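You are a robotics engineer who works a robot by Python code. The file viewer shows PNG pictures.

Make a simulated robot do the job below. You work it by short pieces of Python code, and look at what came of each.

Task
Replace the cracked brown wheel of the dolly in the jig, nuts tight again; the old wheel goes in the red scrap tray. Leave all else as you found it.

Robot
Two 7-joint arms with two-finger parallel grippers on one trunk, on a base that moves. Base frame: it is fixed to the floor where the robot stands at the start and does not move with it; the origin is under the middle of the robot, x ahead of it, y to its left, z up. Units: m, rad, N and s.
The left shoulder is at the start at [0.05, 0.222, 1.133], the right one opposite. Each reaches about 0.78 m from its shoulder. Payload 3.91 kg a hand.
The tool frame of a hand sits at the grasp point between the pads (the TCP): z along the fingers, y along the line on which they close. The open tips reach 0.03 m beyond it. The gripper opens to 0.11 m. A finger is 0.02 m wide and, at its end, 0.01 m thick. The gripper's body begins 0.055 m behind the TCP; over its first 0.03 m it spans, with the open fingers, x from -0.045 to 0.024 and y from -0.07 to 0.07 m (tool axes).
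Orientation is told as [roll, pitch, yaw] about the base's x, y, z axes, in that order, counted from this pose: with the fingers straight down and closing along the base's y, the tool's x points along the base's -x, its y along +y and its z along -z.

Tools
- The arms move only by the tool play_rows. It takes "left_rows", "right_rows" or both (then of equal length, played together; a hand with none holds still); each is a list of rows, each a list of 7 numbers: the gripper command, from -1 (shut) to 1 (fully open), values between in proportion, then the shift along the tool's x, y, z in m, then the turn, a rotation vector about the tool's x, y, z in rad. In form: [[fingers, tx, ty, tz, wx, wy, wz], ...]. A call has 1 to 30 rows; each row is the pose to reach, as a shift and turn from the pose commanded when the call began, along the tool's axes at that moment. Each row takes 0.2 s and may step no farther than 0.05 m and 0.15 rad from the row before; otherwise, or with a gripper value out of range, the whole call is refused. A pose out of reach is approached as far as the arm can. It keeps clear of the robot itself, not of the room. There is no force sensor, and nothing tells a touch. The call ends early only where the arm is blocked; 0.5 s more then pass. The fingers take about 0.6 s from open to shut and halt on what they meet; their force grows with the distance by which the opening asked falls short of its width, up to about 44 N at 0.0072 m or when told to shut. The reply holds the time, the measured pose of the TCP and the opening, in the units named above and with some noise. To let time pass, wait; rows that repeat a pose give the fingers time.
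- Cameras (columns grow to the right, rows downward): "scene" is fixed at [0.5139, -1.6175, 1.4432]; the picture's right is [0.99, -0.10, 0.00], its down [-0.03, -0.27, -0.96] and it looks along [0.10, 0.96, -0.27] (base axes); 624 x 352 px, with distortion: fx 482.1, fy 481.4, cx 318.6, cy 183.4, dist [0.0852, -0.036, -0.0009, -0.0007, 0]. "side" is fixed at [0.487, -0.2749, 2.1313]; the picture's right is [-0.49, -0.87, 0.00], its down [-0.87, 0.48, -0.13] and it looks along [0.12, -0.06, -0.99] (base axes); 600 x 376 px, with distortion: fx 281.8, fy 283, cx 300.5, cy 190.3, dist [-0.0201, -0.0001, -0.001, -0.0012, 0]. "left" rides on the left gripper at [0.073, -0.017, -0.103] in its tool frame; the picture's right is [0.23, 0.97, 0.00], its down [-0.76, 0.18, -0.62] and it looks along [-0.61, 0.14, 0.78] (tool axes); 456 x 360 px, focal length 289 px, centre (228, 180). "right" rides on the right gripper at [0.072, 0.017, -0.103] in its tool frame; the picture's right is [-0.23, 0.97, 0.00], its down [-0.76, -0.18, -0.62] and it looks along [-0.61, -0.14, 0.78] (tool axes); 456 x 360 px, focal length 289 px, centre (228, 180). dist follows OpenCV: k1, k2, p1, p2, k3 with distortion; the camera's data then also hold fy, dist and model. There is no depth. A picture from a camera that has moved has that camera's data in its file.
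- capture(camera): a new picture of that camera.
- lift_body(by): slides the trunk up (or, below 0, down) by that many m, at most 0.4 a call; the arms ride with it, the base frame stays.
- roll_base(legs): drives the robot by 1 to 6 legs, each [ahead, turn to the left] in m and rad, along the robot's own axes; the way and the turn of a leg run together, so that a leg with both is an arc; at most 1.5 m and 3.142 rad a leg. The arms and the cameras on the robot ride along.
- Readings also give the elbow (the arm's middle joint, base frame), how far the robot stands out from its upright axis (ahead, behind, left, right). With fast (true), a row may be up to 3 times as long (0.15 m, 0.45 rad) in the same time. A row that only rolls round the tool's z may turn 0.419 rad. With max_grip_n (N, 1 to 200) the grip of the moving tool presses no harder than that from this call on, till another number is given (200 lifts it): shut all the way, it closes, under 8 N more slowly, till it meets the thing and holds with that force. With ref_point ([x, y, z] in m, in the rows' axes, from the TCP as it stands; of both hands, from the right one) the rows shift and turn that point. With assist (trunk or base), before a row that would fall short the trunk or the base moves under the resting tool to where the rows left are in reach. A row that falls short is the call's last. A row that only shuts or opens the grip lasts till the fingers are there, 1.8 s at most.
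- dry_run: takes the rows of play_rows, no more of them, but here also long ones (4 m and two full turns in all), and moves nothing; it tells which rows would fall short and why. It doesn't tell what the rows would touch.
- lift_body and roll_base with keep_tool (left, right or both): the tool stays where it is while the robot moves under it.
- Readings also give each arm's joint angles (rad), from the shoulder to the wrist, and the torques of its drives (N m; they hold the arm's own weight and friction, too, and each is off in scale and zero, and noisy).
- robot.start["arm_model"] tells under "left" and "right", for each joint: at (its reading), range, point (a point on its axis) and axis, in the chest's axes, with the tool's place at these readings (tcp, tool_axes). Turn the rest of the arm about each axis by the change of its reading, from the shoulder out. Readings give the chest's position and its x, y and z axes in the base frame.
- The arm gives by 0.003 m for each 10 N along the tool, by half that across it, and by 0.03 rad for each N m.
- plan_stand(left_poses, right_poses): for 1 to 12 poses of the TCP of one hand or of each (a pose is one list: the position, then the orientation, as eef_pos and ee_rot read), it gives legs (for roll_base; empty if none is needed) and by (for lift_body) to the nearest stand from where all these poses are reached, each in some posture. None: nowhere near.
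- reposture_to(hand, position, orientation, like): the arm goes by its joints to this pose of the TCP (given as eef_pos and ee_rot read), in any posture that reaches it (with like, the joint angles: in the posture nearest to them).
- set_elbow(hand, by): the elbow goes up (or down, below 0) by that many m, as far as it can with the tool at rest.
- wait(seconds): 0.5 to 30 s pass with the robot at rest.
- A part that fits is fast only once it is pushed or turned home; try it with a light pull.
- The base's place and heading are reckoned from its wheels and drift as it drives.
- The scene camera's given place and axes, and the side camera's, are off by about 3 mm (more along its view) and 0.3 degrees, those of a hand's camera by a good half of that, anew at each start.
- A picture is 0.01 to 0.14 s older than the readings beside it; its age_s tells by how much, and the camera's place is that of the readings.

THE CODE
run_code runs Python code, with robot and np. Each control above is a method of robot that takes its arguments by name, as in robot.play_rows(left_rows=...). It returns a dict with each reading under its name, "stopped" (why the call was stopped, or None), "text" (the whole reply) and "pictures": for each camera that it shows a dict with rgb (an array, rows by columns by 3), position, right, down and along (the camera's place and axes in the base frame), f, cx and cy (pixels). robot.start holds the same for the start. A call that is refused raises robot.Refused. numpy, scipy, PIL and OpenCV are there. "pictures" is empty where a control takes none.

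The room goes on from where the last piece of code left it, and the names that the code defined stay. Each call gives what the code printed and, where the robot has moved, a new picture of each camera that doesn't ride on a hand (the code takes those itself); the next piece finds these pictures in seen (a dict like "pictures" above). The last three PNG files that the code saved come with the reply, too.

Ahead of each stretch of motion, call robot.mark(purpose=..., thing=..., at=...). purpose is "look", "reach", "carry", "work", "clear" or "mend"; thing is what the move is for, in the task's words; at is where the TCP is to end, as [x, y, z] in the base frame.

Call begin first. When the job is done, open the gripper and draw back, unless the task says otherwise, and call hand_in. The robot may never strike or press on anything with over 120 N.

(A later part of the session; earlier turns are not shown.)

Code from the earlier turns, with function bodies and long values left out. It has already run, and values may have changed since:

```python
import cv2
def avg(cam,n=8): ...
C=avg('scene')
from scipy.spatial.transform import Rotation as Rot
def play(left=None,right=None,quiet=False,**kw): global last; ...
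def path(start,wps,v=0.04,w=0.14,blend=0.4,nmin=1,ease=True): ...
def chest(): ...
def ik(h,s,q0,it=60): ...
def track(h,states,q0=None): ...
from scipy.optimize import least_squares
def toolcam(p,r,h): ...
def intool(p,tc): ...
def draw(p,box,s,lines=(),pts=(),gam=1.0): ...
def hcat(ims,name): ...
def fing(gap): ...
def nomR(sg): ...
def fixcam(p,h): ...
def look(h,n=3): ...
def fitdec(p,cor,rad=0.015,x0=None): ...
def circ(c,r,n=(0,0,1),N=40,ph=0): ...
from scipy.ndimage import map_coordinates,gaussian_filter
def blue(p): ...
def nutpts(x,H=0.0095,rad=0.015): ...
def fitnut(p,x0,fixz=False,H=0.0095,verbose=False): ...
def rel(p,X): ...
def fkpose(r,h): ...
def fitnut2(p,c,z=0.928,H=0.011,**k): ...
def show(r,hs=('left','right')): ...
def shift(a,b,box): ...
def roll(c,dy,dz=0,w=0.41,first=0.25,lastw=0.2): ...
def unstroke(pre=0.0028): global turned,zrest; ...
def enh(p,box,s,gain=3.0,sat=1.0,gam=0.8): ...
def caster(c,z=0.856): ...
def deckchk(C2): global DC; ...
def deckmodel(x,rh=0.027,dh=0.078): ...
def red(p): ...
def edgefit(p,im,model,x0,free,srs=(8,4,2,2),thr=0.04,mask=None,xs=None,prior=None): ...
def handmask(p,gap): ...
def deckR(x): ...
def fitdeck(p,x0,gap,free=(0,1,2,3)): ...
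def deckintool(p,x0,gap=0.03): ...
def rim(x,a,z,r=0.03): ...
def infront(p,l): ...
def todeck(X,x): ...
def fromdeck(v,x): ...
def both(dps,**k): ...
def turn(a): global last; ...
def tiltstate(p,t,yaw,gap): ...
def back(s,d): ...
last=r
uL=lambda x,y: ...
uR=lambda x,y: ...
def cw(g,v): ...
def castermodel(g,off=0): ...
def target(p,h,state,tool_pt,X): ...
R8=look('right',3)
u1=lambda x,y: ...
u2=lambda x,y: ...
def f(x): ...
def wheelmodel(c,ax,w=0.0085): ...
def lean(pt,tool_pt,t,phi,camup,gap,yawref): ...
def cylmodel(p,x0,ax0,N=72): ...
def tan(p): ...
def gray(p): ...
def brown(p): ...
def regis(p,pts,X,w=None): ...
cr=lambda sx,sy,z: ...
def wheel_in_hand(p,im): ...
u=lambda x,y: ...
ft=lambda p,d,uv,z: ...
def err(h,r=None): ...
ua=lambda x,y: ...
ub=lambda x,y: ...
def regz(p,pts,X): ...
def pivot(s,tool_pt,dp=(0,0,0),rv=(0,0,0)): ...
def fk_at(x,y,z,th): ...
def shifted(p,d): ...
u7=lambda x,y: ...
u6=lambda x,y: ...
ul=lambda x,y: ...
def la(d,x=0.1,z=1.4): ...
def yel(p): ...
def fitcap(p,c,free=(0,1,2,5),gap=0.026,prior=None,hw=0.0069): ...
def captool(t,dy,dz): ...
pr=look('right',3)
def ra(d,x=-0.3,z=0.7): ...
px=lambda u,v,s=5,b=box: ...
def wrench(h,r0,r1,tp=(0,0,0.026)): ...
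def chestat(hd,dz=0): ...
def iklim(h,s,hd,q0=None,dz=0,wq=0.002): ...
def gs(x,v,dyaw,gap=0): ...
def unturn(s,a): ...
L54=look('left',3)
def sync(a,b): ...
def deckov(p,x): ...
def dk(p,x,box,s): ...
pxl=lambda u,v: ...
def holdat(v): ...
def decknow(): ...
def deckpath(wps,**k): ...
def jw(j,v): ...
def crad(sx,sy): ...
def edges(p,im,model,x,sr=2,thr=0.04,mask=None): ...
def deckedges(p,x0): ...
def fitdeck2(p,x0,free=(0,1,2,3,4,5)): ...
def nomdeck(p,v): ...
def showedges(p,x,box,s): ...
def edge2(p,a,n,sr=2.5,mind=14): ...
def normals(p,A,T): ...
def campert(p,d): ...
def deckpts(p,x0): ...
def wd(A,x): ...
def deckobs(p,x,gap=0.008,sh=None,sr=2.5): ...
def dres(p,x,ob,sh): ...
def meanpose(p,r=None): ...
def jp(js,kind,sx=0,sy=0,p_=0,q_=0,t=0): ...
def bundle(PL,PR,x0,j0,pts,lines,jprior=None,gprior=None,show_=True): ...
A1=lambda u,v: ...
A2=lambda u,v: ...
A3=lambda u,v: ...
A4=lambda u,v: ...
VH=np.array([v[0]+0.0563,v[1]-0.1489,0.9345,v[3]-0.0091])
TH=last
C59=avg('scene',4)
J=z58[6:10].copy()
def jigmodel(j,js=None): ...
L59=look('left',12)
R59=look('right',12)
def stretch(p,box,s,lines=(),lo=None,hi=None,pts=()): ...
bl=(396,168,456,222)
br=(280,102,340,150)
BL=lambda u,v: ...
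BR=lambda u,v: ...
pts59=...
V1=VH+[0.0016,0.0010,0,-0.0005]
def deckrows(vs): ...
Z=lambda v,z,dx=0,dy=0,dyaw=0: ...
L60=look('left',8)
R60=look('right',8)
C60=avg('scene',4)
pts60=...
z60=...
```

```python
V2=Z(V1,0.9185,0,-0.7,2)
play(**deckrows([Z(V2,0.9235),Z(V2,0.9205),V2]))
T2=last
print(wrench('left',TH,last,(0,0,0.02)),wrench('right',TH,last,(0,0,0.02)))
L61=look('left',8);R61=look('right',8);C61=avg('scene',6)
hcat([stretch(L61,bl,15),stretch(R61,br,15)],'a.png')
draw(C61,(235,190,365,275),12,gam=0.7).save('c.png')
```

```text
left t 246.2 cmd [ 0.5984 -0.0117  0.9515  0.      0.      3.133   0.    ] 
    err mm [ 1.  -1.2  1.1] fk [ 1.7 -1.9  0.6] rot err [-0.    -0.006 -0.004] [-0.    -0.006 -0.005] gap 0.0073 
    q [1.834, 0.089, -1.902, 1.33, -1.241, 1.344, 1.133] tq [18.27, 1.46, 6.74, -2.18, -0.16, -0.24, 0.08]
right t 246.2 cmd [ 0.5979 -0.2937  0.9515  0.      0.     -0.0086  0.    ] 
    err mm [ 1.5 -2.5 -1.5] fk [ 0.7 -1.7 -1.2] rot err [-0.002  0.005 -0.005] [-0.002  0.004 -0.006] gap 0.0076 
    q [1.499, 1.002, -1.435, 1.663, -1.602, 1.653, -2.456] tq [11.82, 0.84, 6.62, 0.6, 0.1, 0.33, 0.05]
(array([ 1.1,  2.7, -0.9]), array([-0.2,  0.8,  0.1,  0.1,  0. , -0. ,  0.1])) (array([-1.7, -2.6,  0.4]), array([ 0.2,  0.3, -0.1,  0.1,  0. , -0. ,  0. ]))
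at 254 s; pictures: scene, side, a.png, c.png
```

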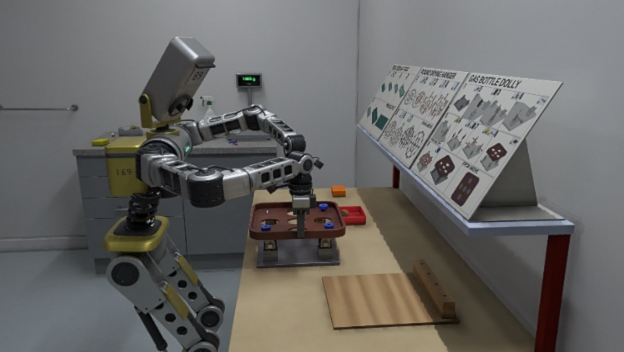

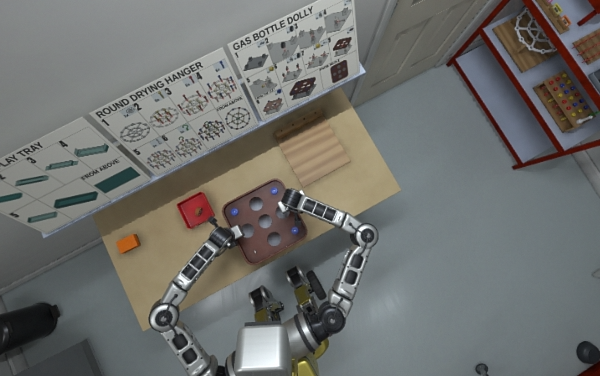

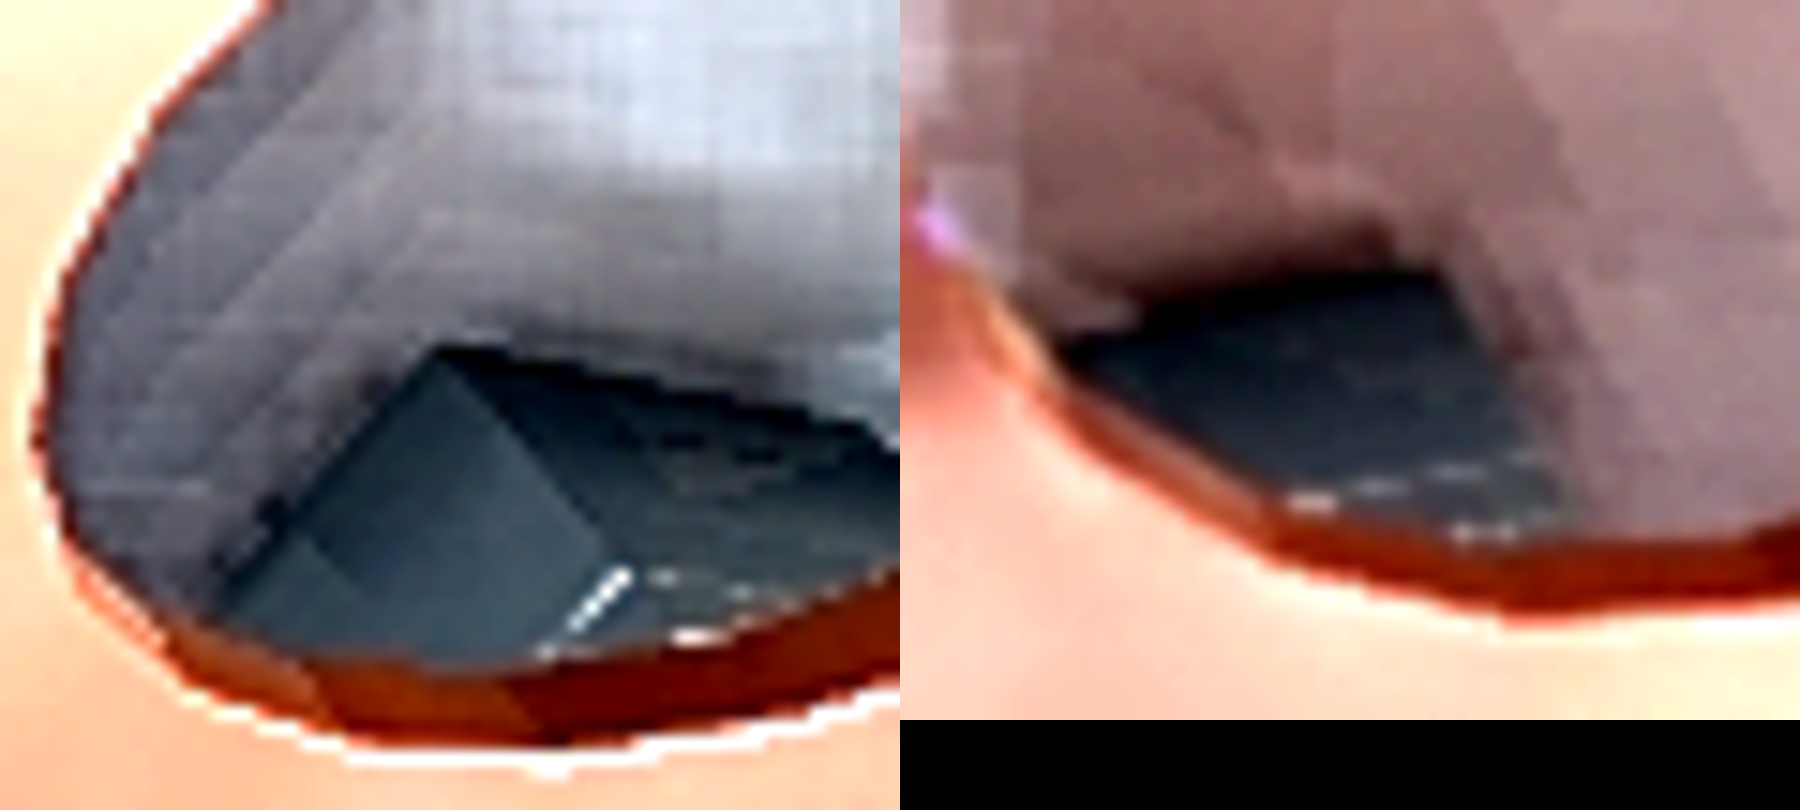

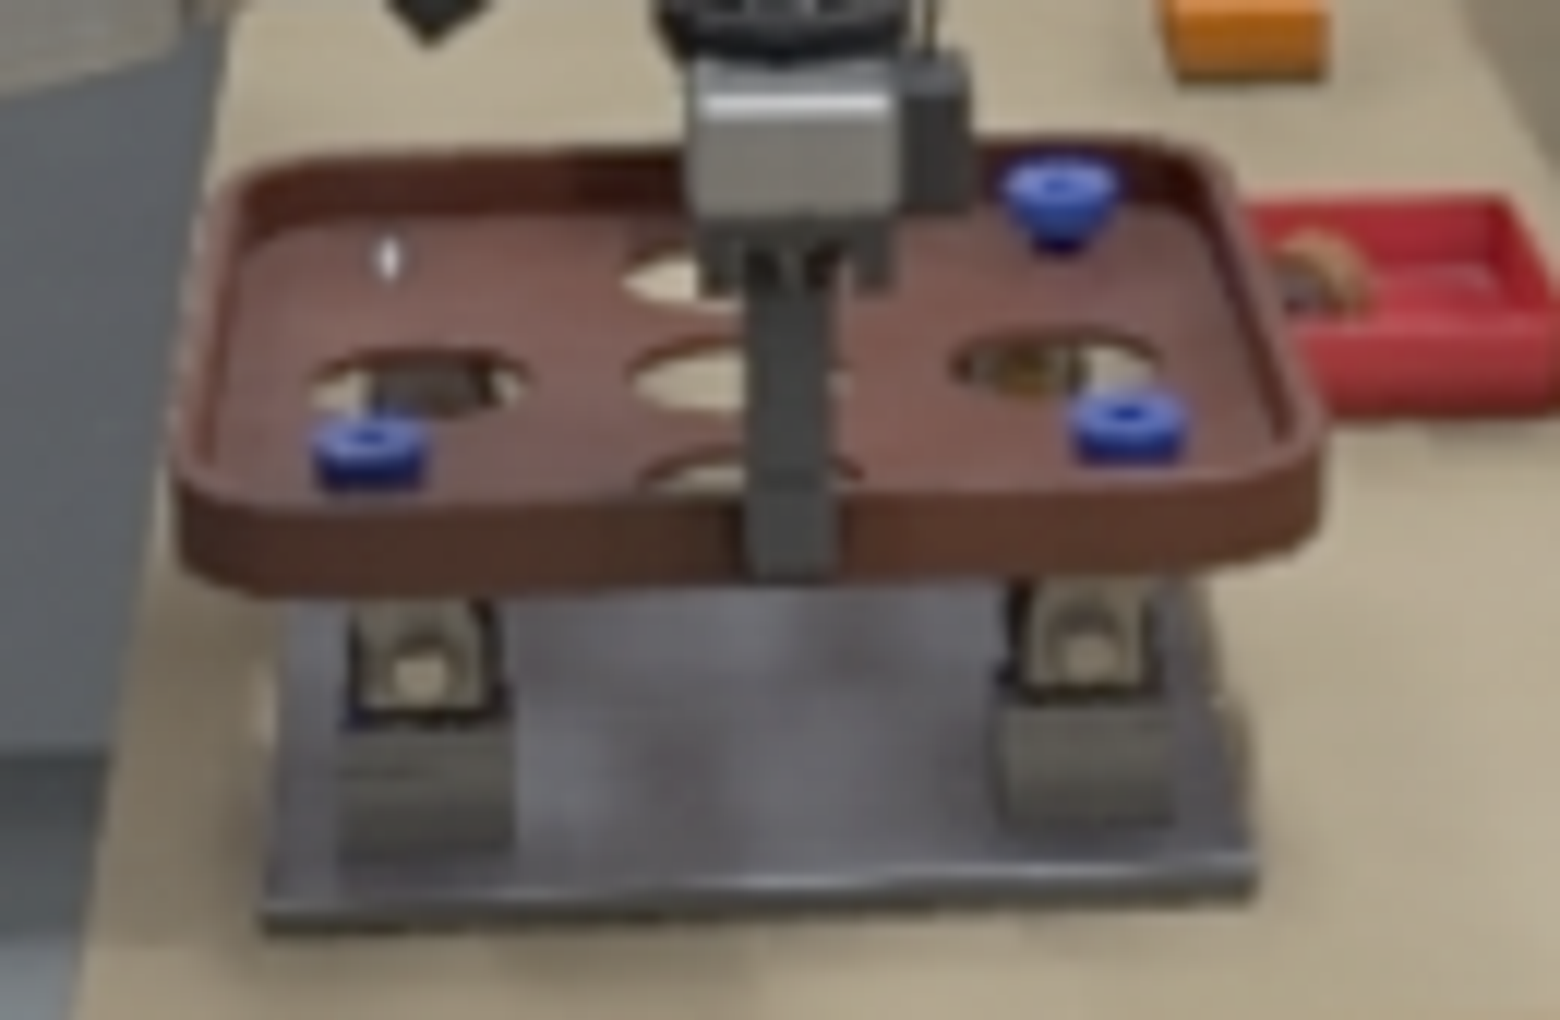

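```python
pts61=[('left',BL(441,343),.4,('cb',-1,-1,1,1)),('left',BL(871,425),.6,('cb',-1,-1,1,-1)),('right',BR(1437,265),.4,('cb',1,-1,-1,1))]
J2=np.array([0.5926,-0.1544,0.8729,-0.0131])
z61=bundle(meanpose(L61),meanpose(R61),np.r_[0.5925,-0.1545,0.9175,-0.013,0,0],J2,pts61,[],jprior=np.array([6e-4,6e-4,6e-4,0.002]))
z61b=bundle(meanpose(L61),meanpose(R61),np.r_[0.5925,-0.1545,0.9175,-0.013,0,0],J2,pts61,[],jprior=np.array([8e-3,8e-3,6e-4,0.003]))
def shift2(a,b,box,x0):
    A=cv2.cvtColor(a['rgb'],cv2.COLOR_RGB2GRAY).astype(np.float32);B=cv2.cvtColor(b['rgb'],cv2.COLOR_RGB2GRAY).astype(np.float32)
    ys,xs=np.mgrid[box[1]:box[3],box[0]:box[2]];t=A[ys,xs]
    f=lambda x:(x[2]*map_coordinates(B,[ys+x[1]-10,xs+x[0]-10],order=3)+x[3]-t).ravel()
    s=least_squares(f,[10+x0[0],10+x0[1],1,0],diff_step=1e-3,loss='soft_l1',f_scale=3);return np.round(s.x[:2]-10,2),round(float(np.std(s.fun)),1)
for nm,b,x0 in [('NRnut',(258,225,274,235),(0,-3)),('FRnut',(321,223,336,233),(0,-3)),('NRfork',(262,243,278,249),(0,-3)),('FRfork',(317,242,333,248),(0,-3)),('rimN',(246,228,258,243),(0,-3)),('rimF',(338,224,350,240),(0,-3)),('NRcr',(260,254,281,263),(0,0)),('FRcr',(315,252,336,261),(0,0)),('jig',(255,260,345,272),(0,0))]: print(nm,shift2(C,C61,b,x0))
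hcat([draw(C,(250,215,345,275),10,gam=0.7),draw(C61,(250,215,345,275),10,gam=0.7)],'a.png')
```

```text
deck [ 0.5929 -0.1539  0.917  -0.0148  0.0005 -0.0028] jig [ 0.5928 -0.1547  0.8727 -0.0129] 
cam [ 0.1 -0.1 -0.9  1.6  0.6  0.1 -0.4  0.6  0.8  0.5 -0.4  0.1] 
js [ 0.124   0.134   0.0829  0.0216  0.0167 -0.0069 -0.0407]
gleft [ 0.2 -0.3  0.5  0.2 -0.4 -0.2]
gright [-0.3  0.8  0.1 -0.6 -0.3  0.4]
cam [ 0.1 -0.1 -1.3  0.8  0.3  0.1 -0.6  0.8  1.2  0.3 -0.2  0.1]
js [ 0.   0.  -0.2  0.1 -0.1  0.   0. ]
pts [-0.  -0.1 -0.3  0.3  0.2 -0. ]
lines []
jz [0.5]
jp [ 0.3 -0.6 -0.3  0.1]
jig - deck (at the forks) [ -0.2  -0.9 -44.3   2. ] sd [0.34 0.34 0.53 2.5 ]
deck [ 0.5931 -0.1541  0.917  -0.0147  0.0002 -0.0029] jig [ 0.593  -0.1551  0.8727 -0.0127] 
cam [ 0.2 -0.3 -0.9  1.4  0.5  0.3 -0.2  0.3  0.9  0.3 -0.5  0. ] 
js [ 0.124   0.134   0.0829  0.0216  0.0167 -0.0069 -0.0407]
gleft [ 0.2 -0.3  0.5  0.2 -0.4 -0.2]
gright [-0.3  0.8  0.1 -0.6 -0.3  0.4]
cam [ 0.3 -0.4 -1.3  0.7  0.2  0.2 -0.3  0.5  1.2  0.1 -0.3  0. ]
js [ 0.   0.  -0.1  0.1  0.1  0.   0. ]
pts [ 0.  -0.2 -0.2  0.3 -0.   0.1]
lines []
jz [0.5]
jp [ 0.  -0.1 -0.3  0.1]
jig - deck (at the forks) [ -0.2  -1.  -44.3   2. ] sd [0.42 0.37 0.54 3.29]
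NRnut (array([-0.22, -3.45]), 10.4)
FRnut (array([-0.44, -3.5 ]), 8.6)
NRfork (array([-0.48, -3.5 ]), 5.2)
FRfork (array([-0.43, -3.31]), 9.4)
rimN (array([-0.28, -3.63]), 10.9)
rimF (array([-0.65, -3.37]), 20.2)
NRcr (array([-1.68, -0.93]), 5.2)
FRcr (array([-0.35, -0.51]), 3.8)
jig (array([-0.48, -0.63]), 12.6)
at 254 s; pictures: a.png
```

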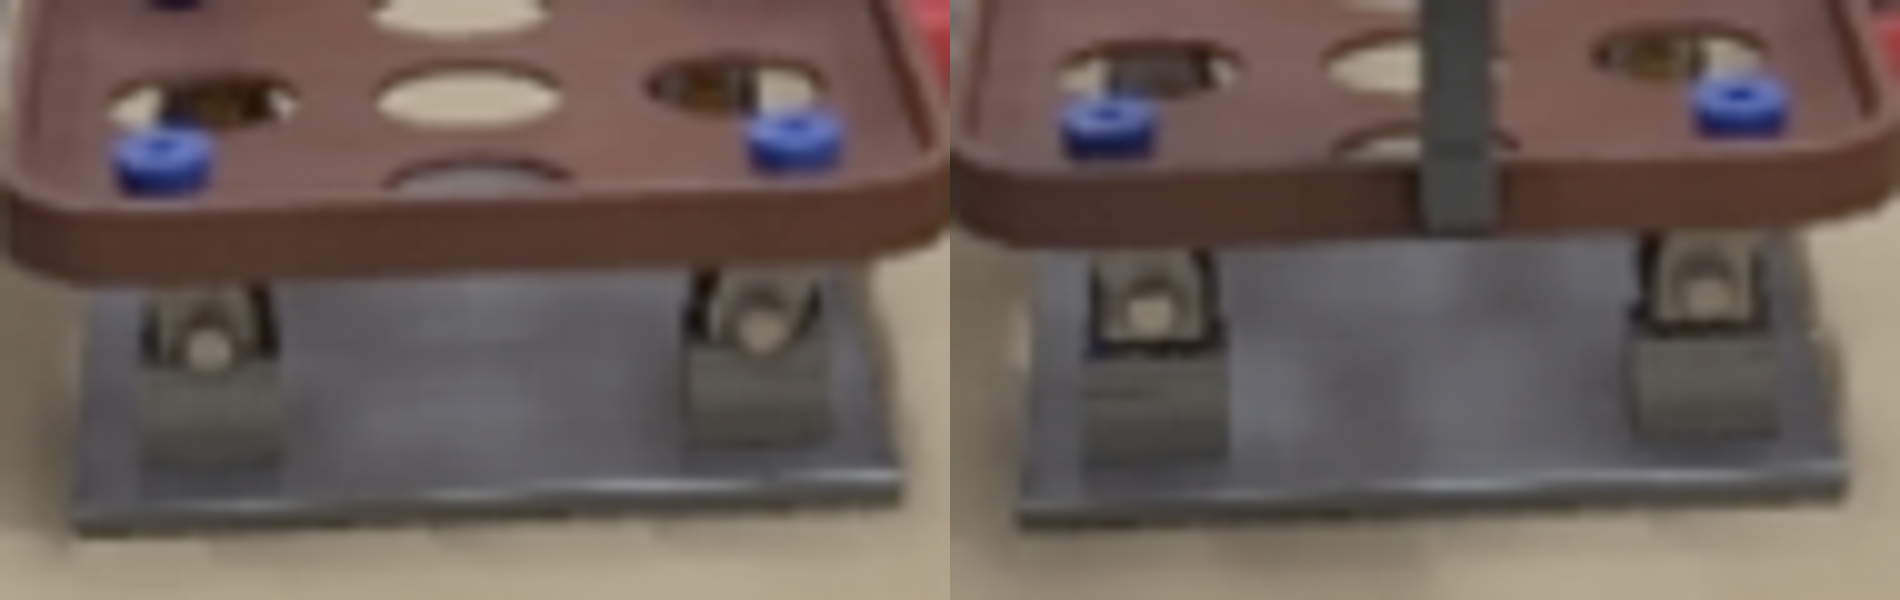

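```python
V3=Z(V2,0.913,0,-0.8,1)
play(**deckrows([Z(V3,0.9180),Z(V3,0.9165),Z(V3,0.9147),V3]))
print(wrench('left',T2,last,(0,0,0.02)),wrench('right',T2,last,(0,0,0.02)))
L62=look('left',6);R62=look('right',6);C62=avg('scene',6)
hcat([stretch(L62,bl,15),stretch(R62,br,15)],'a.png')
for nm,b,x0 in [('NRnut',(258,221,274,231),(0,1)),('FRnut',(321,219,336,229),(0,1)),('FLnut',(317,202,330,212),(0,1)),('NLrim',(250,203,262,215),(0,1)),('jig',(255,260,345,272),(0,0))]: print(nm,shift2(C61,C62,b,x0))
draw(C62,(235,190,365,275),12,gam=0.7).save('c.png')
```

```text
left t 257.9 cmd [ 0.5982 -0.0125  0.946   0.      0.      3.134   0.    ] 
    err mm [ 1.3 -3.3  2.1] fk [ 1.9 -2.2  1.9] rot err [-0.001 -0.012 -0.004] [-0.    -0.011 -0.007] gap 0.0073 
    q [1.827, 0.086, -1.906, 1.33, -1.25, 1.335, 1.136] tq [17.29, 1.3, 4.44, -2.57, -0.17, 0.37, 0.11]
right t 257.9 cmd [ 0.5981 -0.2945  0.946   0.      0.     -0.0076  0.    ] 
    err mm [ 0.  -2.8 -0.2] fk [ 0.5 -2.4  0.6] rot err [-0.002 -0.004 -0.008] [-0.002 -0.003 -0.008] gap 0.0076 
    q [1.491, 1.007, -1.436, 1.667, -1.611, 1.641, -2.456] tq [9.61, 0.78, 5.37, -0.09, 0.12, 0.5, -0.05]
(array([-0.6,  2.9, -3.4]), array([ 0.6, -0.8, -0.6, -0.7,  0.1,  0. ,  0. ])) (array([-0.5, -0.6, -4.3]), array([-0.3, -0.3,  0.2, -0.6,  0. ,  0. , -0.1]))
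NRnut (array([-0.14,  1.55]), 4.9)
FRnut (array([0.03, 1.24]), 4.8)
FLnut (array([0.21, 1.01]), 3.6)
NLrim (array([0.  , 1.39]), 4.3)
jig (array([0.02, 0.01]), 1.7)
at 258 s; pictures: scene, side, a.png, c.png
```

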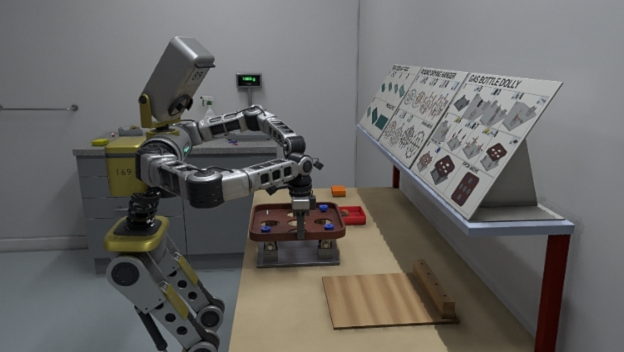

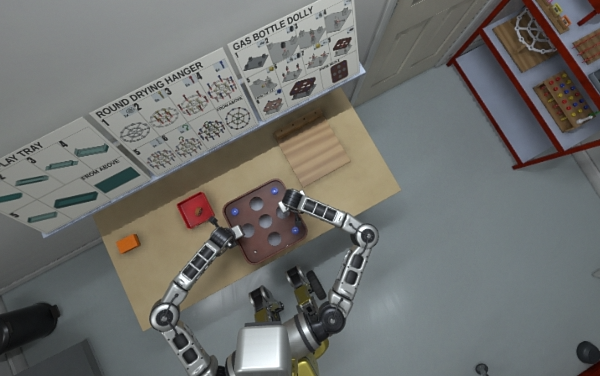

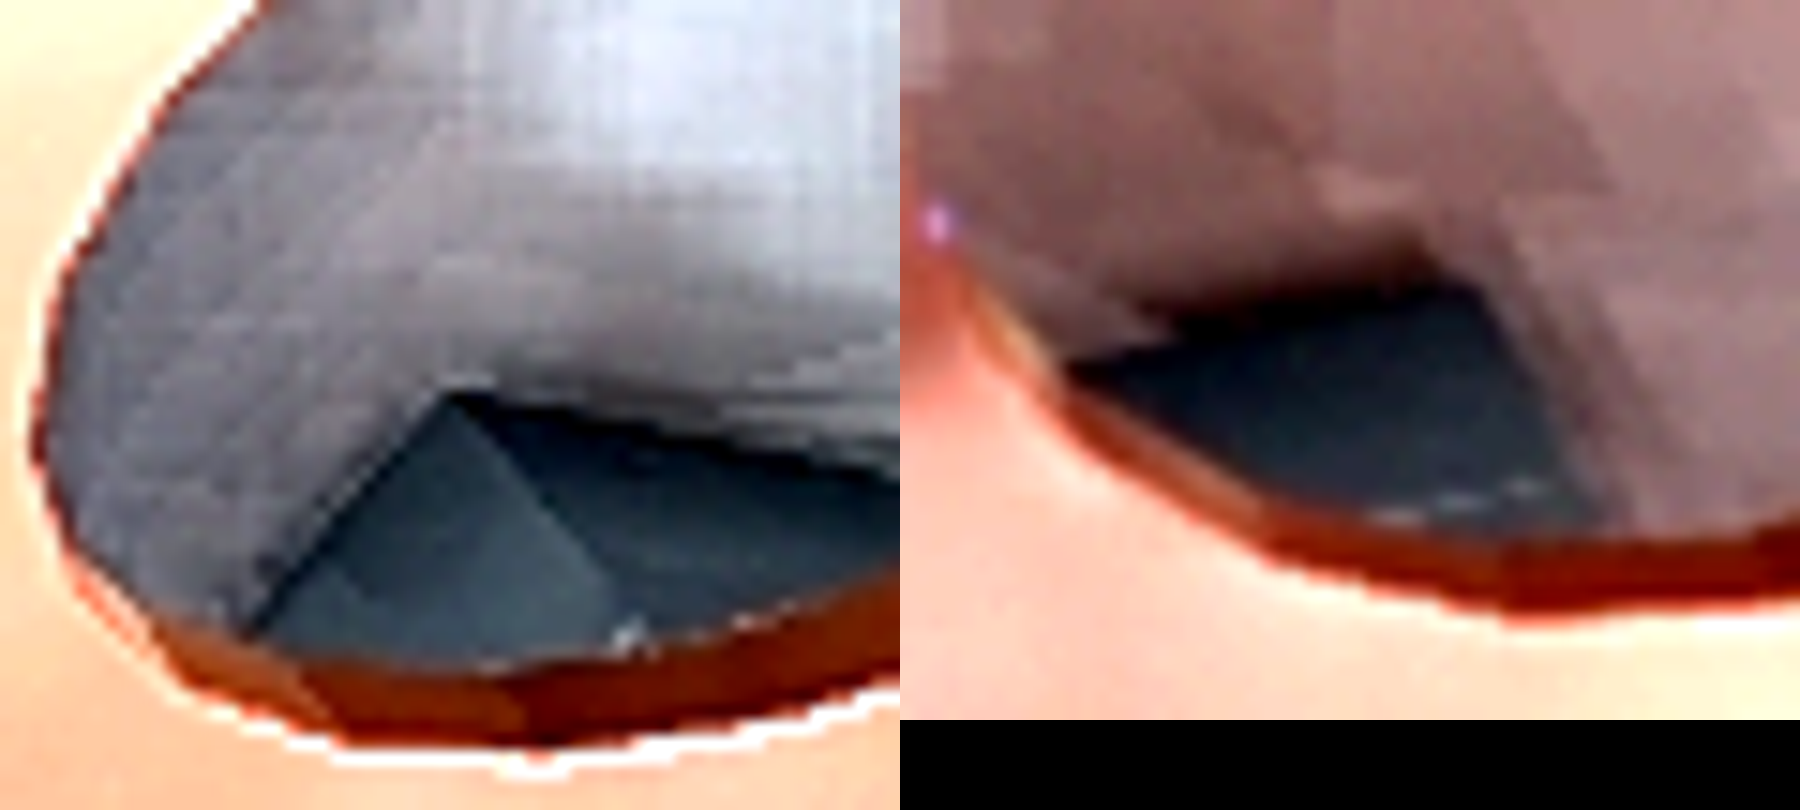

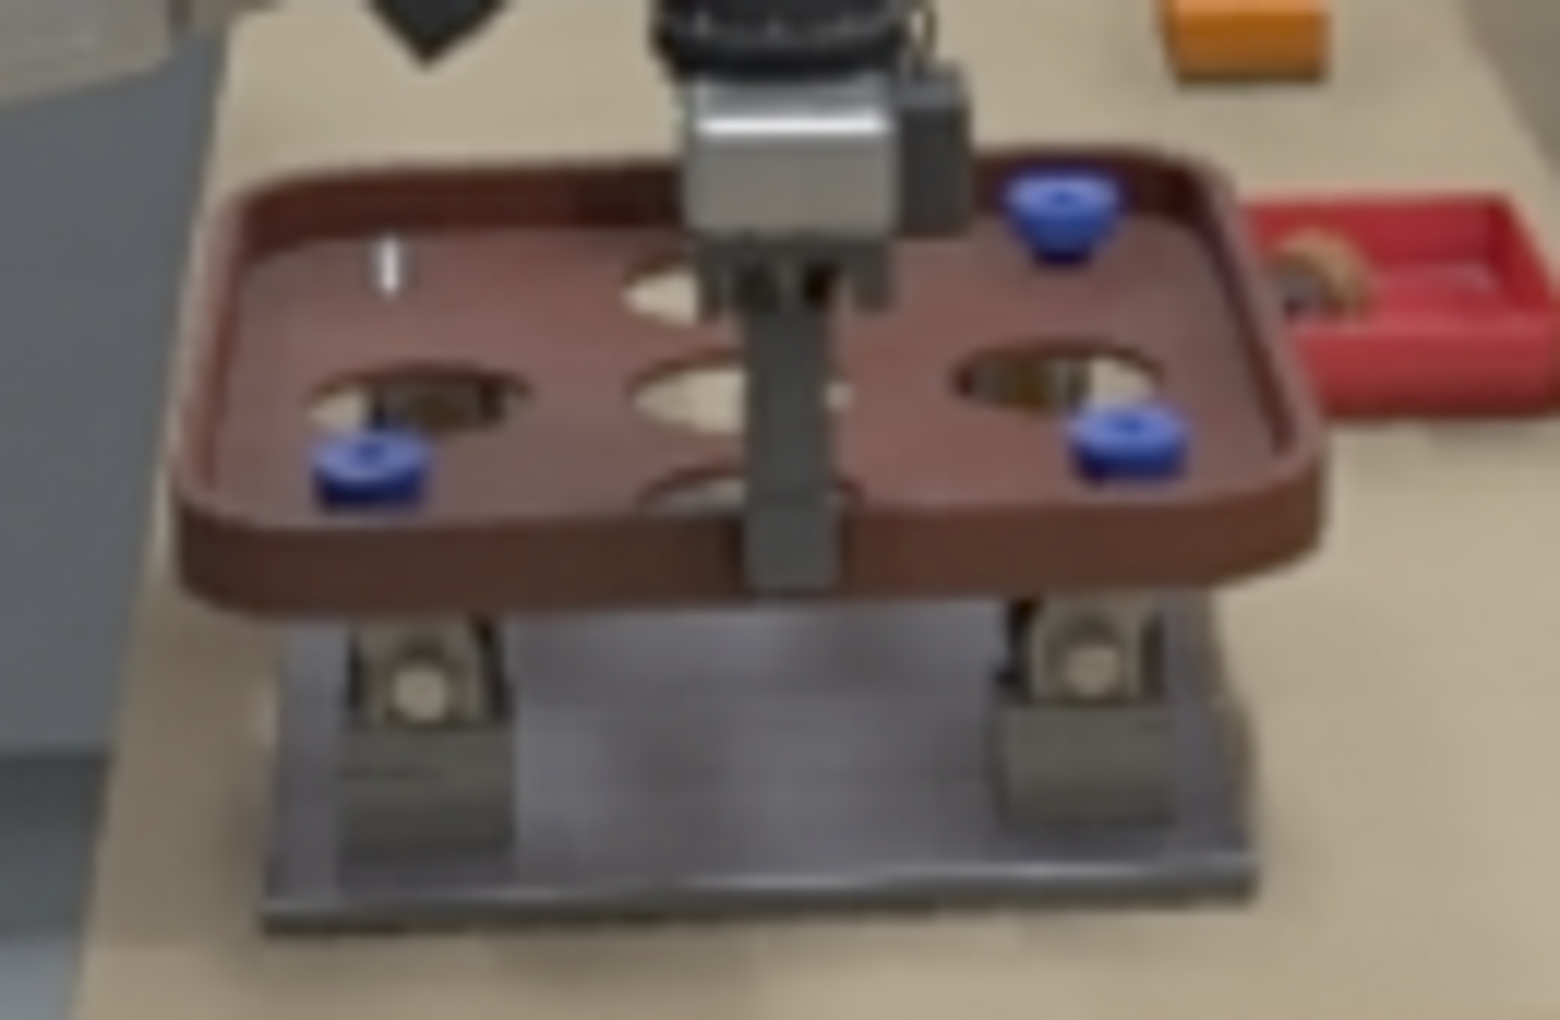

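```python
pts62=[('left',BL(449,390),.4,('cb',-1,-1,1,1)),('right',BR(1478,282),.4,('cb',1,-1,-1,1))]
z62=bundle(meanpose(L62),meanpose(R62),np.r_[0.5925,-0.1555,0.9135,-0.013,0,-0.008],J2,pts62,[],jprior=np.array([6e-4,6e-4,6e-4,0.002]))
def forkoff(z):
    x,j=z[:6],z[6:10]
    for nm,sx,sy in[('NR',-1,-1),('FR',1,-1),('FL',1,1)]:
        print(nm,((fromdeck([0.083*sx,0.095*sy,-0.0486],x)-jw(j,[0.083*sx,0.095*sy,-0.0069]))*1e3).round(1),end='  ')
    print('hole',((fromdeck([-0.095,0.095,0],x)-jw(j,[-0.095,0.095,0.0348]))*1e3).round(1))
for z in(z60,z61,z62):forkoff(z)
for nm,b,x0 in [('NRnut',(258,225,274,235),(0,-2)),('FRnut',(321,223,336,233),(0,-2)),('NRfork',(262,243,278,249),(0,-2)),('FRfork',(317,242,333,248),(0,-2)),('FLnut',(317,205,330,215),(0,-2))]: print(nm,shift2(C,C62,b,x0))
hcat([draw(C,(250,232,345,275),16,gam=0.7)],'a.png');hcat([draw(C62,(250,232,345,275),16,gam=0.7)],'b.png')
```

```text
deck [ 0.5929 -0.1555  0.9128 -0.0157 -0.0001 -0.0093] jig [ 0.5927 -0.1549  0.8726 -0.0132] 
cam [-0.1  0.5 -0.6  1.6 -0.1 -0.4 -0.1  0.2  0.8  0.4  0.2  0.6] 
js [ 0.124   0.134   0.083   0.0216  0.0166 -0.0069 -0.0408]
gleft [ 0.2 -0.3  0.7  0.3 -0.4 -0.1]
gright [-0.2  0.7  0.1 -0.6 -0.4  0.4]
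cam [-0.1  0.6 -0.9  0.8 -0.  -0.2 -0.2  0.2  1.2  0.2  0.1  0.3]
js [ 0.   0.  -0.   0.  -0.2  0.  -0.1]
pts [-0.   0.1  0.4 -0.1]
lines []
jz [0.4]
jp [ 0.2 -0.8 -0.4 -0.1]
jig - deck (at the forks) [ -0.5   0.6 -40.1   2.5] sd [0.34 0.37 0.52 2.53]
NR [-0.2  1.5 10.2]  FR [-0.2  1.  10.2]  FL [ 0.4  1.  10.5]  hole [ 0.4  1.5 17.4]
NR [0.1 1.1 2.3]  FR [0.1 0.7 2.8]  FL [0.4 0.7 2.9]  hole [0.3 1.1 9.3]
NR [ 0.4 -0.4 -2.3]  FR [ 0.3 -0.8 -0.8]  FL [ 0.8 -0.8 -0.8]  hole [ 0.4 -0.4  4.5]
NRnut (array([-0.34, -1.91]), 8.7)
FRnut (array([-0.45, -2.15]), 7.2)
NRfork (array([-0.52, -2.16]), 6.3)
FRfork (array([-0.21, -2.35]), 7.5)
FLnut (array([-0.1 , -1.86]), 4.3)
at 258 s; pictures: a.png, b.png
```

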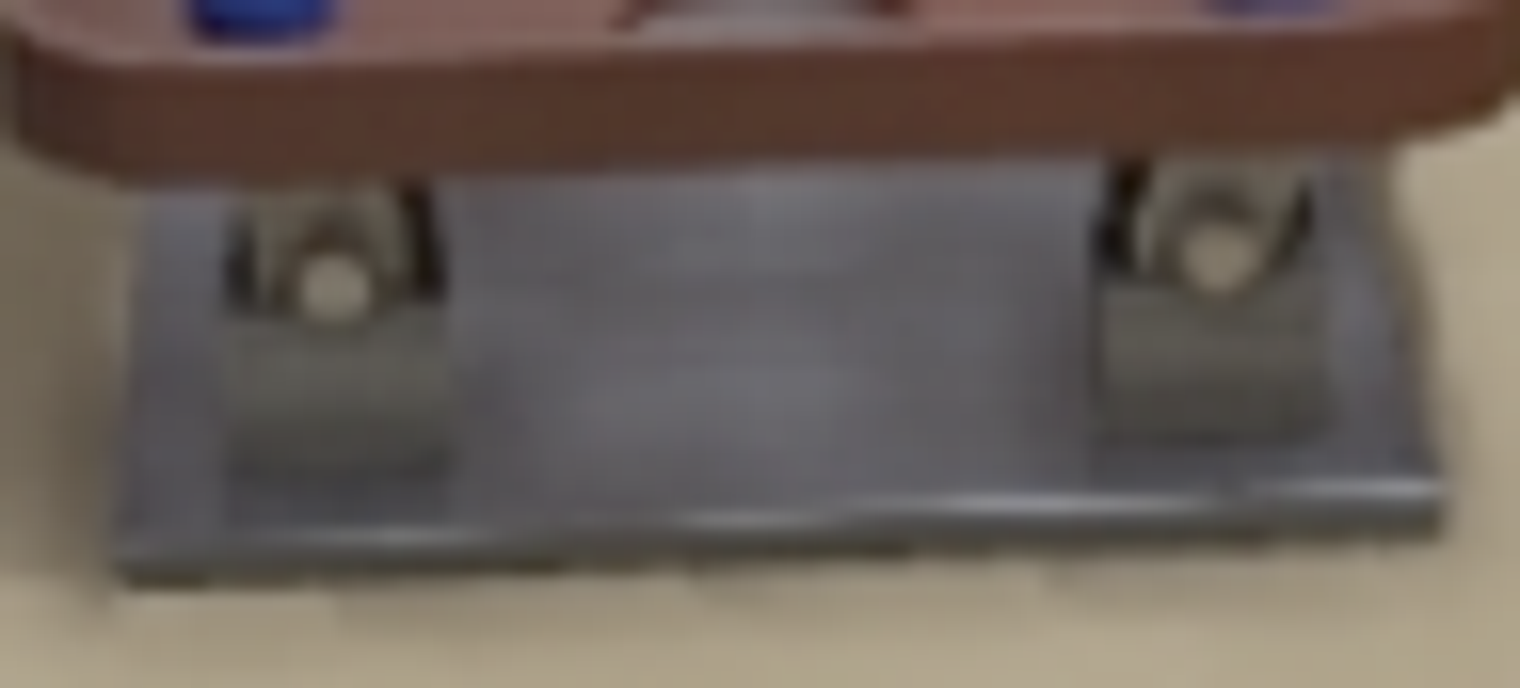

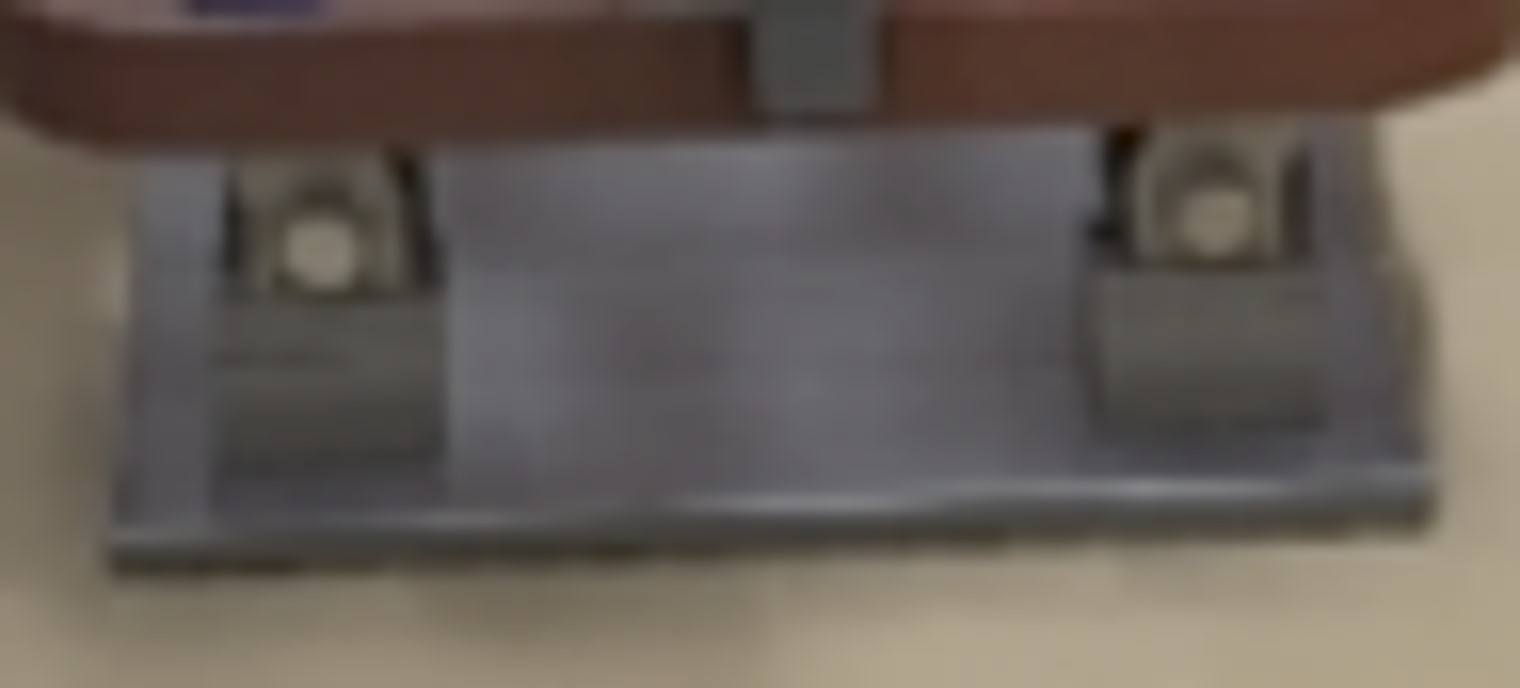

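```python
def holdtilt(v,pitch=0,rollx=0):
    o=holdat(v);c=np.array([v[0],v[1],v[2]-0.0486]);Rm=Rot.from_rotvec([rollx,pitch,0]).as_matrix()
    for h in o:
        o[h][:3]=Rm@(o[h][:3]-c)+c;o[h][3]+=rollx;o[h][4]+=pitch
    return o
def aboutNR(v,z,dyaw,dx=0,dy=0): return Z(v,z,dx-0.095*dyaw,dy+0.083*dyaw,dyaw)
def trows(l):
    H=[holdtilt(*a) for a in l];return dict(left=[x['left'] for x in H],right=[x['right'] for x in H])
robot.mark(purpose='work',thing='dolly deck',at=holdat(Z(V3,0.908))['left'][:3].tolist())
seq=[(aboutNR(V3,0.9142,1,-0.1,0.1),-0.005),(aboutNR(V3,0.9140,3,-0.3,0.3),-0.005),(aboutNR(V3,0.9139,5,-0.3,0.3),-0.005),(aboutNR(V3,0.9135,5.5,-0.3,0.3),-0.004),(aboutNR(V3,0.9122,4.5,-0.3,0.3),-0.002)]
play(**trows(seq))
print(wrench('left',T2,last,(0,0,0.02)),wrench('right',T2,last,(0,0,0.02)))
L63=look('left',6);R63=look('right',6);C63=avg('scene',6)
hcat([stretch(L63,bl,15),stretch(R63,br,15)],'a.png')
for nm,b,x0 in [('NRnut',(258,223,274,233),(0,.3)),('FRnut',(321,221,336,231),(0,.3)),('FLnut',(317,203,330,213),(0,.3)),('NLrim',(250,204,262,216),(0,.3)),('jig',(255,260,345,272),(0,0))]: print(nm,shift2(C62,C63,b,x0))
```

```text
left t 259.1 cmd [ 0.5967 -0.0118  0.9452  0.     -0.002   3.1385  0.    ] 
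    err mm [ 1.4 -2.7  2.6] fk [ 2.4 -1.9  2.2] rot err [ 0.002 -0.004 -0.   ] [ 0.001 -0.006  0.   ] gap 0.0074 
    q [1.829, 0.089, -1.908, 1.337, -1.248, 1.335, 1.15] tq [16.69, 0.19, 4.88, -2.01, -0.2, 0.03, 0.13]
right t 259.1 cmd [ 0.5978 -0.2938  0.9452  0.     -0.002  -0.0031  0.    ] 
    err mm [ 0.8 -2.6  1.2] fk [ 0.9 -2.6  0.3] rot err [ 0.001  0.003 -0.004] [ 0.     0.005 -0.007] gap 0.0076 
    q [1.489, 1.005, -1.436, 1.663, -1.607, 1.642, -2.464] tq [9.43, 0.23, 5.39, 0.4, 0.06, 0.34, -0.19]
(array([-0.3,  1.1, -4.7]), array([ 0.4, -1.3, -0.3, -0.3, -0. ,  0. ,  0.1])) (array([ 0.2,  0. , -4.9]), array([-0.4, -0.6,  0.2, -0.1, -0. ,  0. , -0.2]))
NRnut (array([-0.09,  0.07]), 2.5)
FRnut (array([-0.17,  0.21]), 4.3)
FLnut (array([-0.56,  0.2 ]), 3.3)
NLrim (array([-0.26, -0.04]), 5.0)
jig (array([-0.,  0.]), 1.3)
at 259 s; pictures: scene, side, a.png
```

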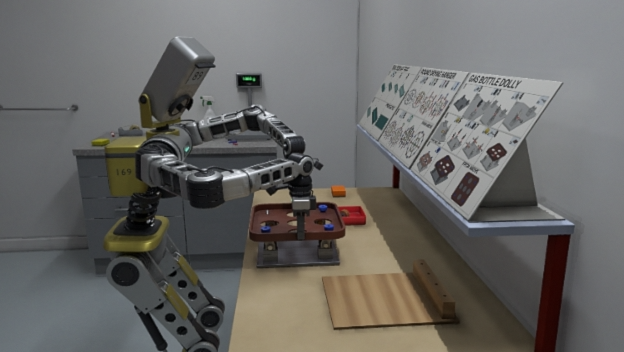

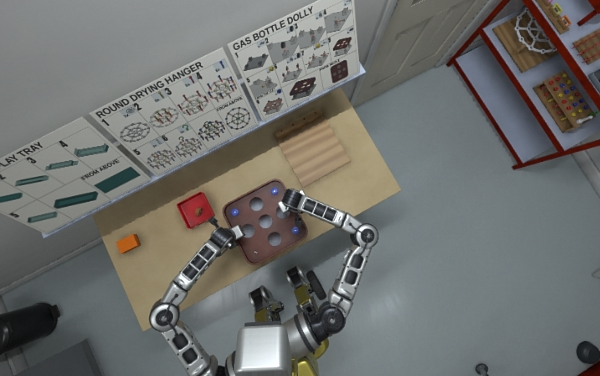

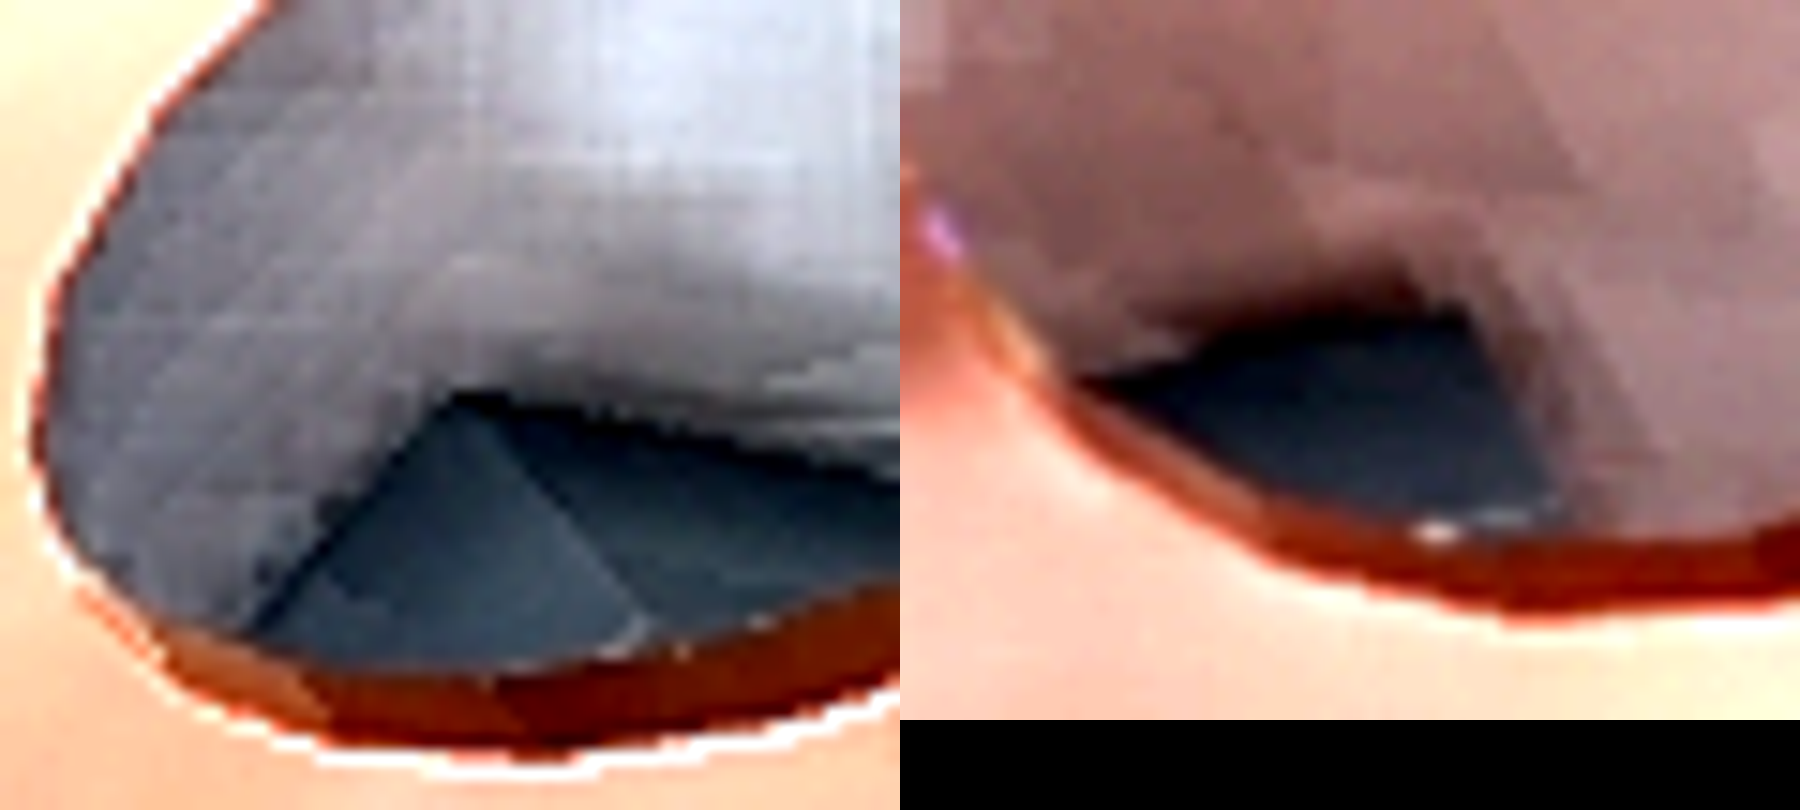

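```python
pts63=[('left',BL(452,392),.4,('cb',-1,-1,1,1)),('right',BR(1467,311),.4,('cb',1,-1,-1,1))]
z63=bundle(meanpose(L63),meanpose(R63),np.r_[0.5925,-0.1555,0.9125,-0.01,0,-0.003],J2,pts63,[],jprior=np.array([6e-4,6e-4,6e-4,0.002]))
for z in(z62,z63):forkoff(z)
for nm,b,x0 in [('NRnut',(258,225,274,235),(0,-2)),('FRnut',(321,223,336,233),(0,-2)),('NRfork',(262,243,278,249),(0,-2)),('FRfork',(317,242,333,248),(0,-2)),('FLnut',(317,205,330,215),(0,-2))]: print(nm,shift2(C,C63,b,x0))
hcat([draw(pr,(0,95,150,200),7,gam=1.3),draw(pr,(326,25,456,140),7,gam=1.3)],'a.png')
hcat([draw(R8,(170,60,290,140),8,gam=1.0),draw(L54,(150,80,310,230),6,gam=0.6)],'b.png')
```

```text
deck [ 0.5919 -0.1546  0.9125 -0.0081  0.0016 -0.0045] jig [ 0.5927 -0.1544  0.8728 -0.0132] 
cam [-0.3 -0.  -0.6  1.   0.1 -0.9  0.2  0.1  0.4  0.2  0.1  0.4] 
js [ 0.124   0.134   0.0832  0.0215  0.0167 -0.0069 -0.0407]
gleft [ 0.2 -0.3  1.   0.2 -0.4 -0.2]
gright [-0.2  0.9  0.1 -0.7 -0.4  0.5]
cam [-0.5 -0.  -0.9  0.5  0.  -0.4  0.2  0.1  0.6  0.1  0.1  0.2]
js [ 0.   0.   0.4 -0.2 -0.   0.   0.1]
pts [ 0.1 -0.1  0.1 -0.2]
lines []
jz [0.6]
jp [ 0.2 -0.1 -0.2 -0. ]
jig - deck (at the forks) [  0.6   0.1 -39.7  -5. ] sd [0.35 0.35 0.51 2.56]
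NR [ 0.4 -0.4 -2.3]  FR [ 0.3 -0.8 -0.8]  FL [ 0.8 -0.8 -0.8]  hole [ 0.4 -0.4  4.5]
NR [-0.1 -0.5 -2.5]  FR [-0.1  0.3 -1.8]  FL [-1.   0.3 -1.5]  hole [-1.3 -0.7  4.6]
NRnut (array([-0.42, -1.84]), 8.8)
FRnut (array([-0.59, -1.95]), 5.7)
NRfork (array([-0.53, -2.02]), 5.6)
FRfork (array([-0.26, -2.24]), 7.6)
FLnut (array([-0.69, -1.67]), 4.0)
at 259 s; pictures: a.png, b.png
```

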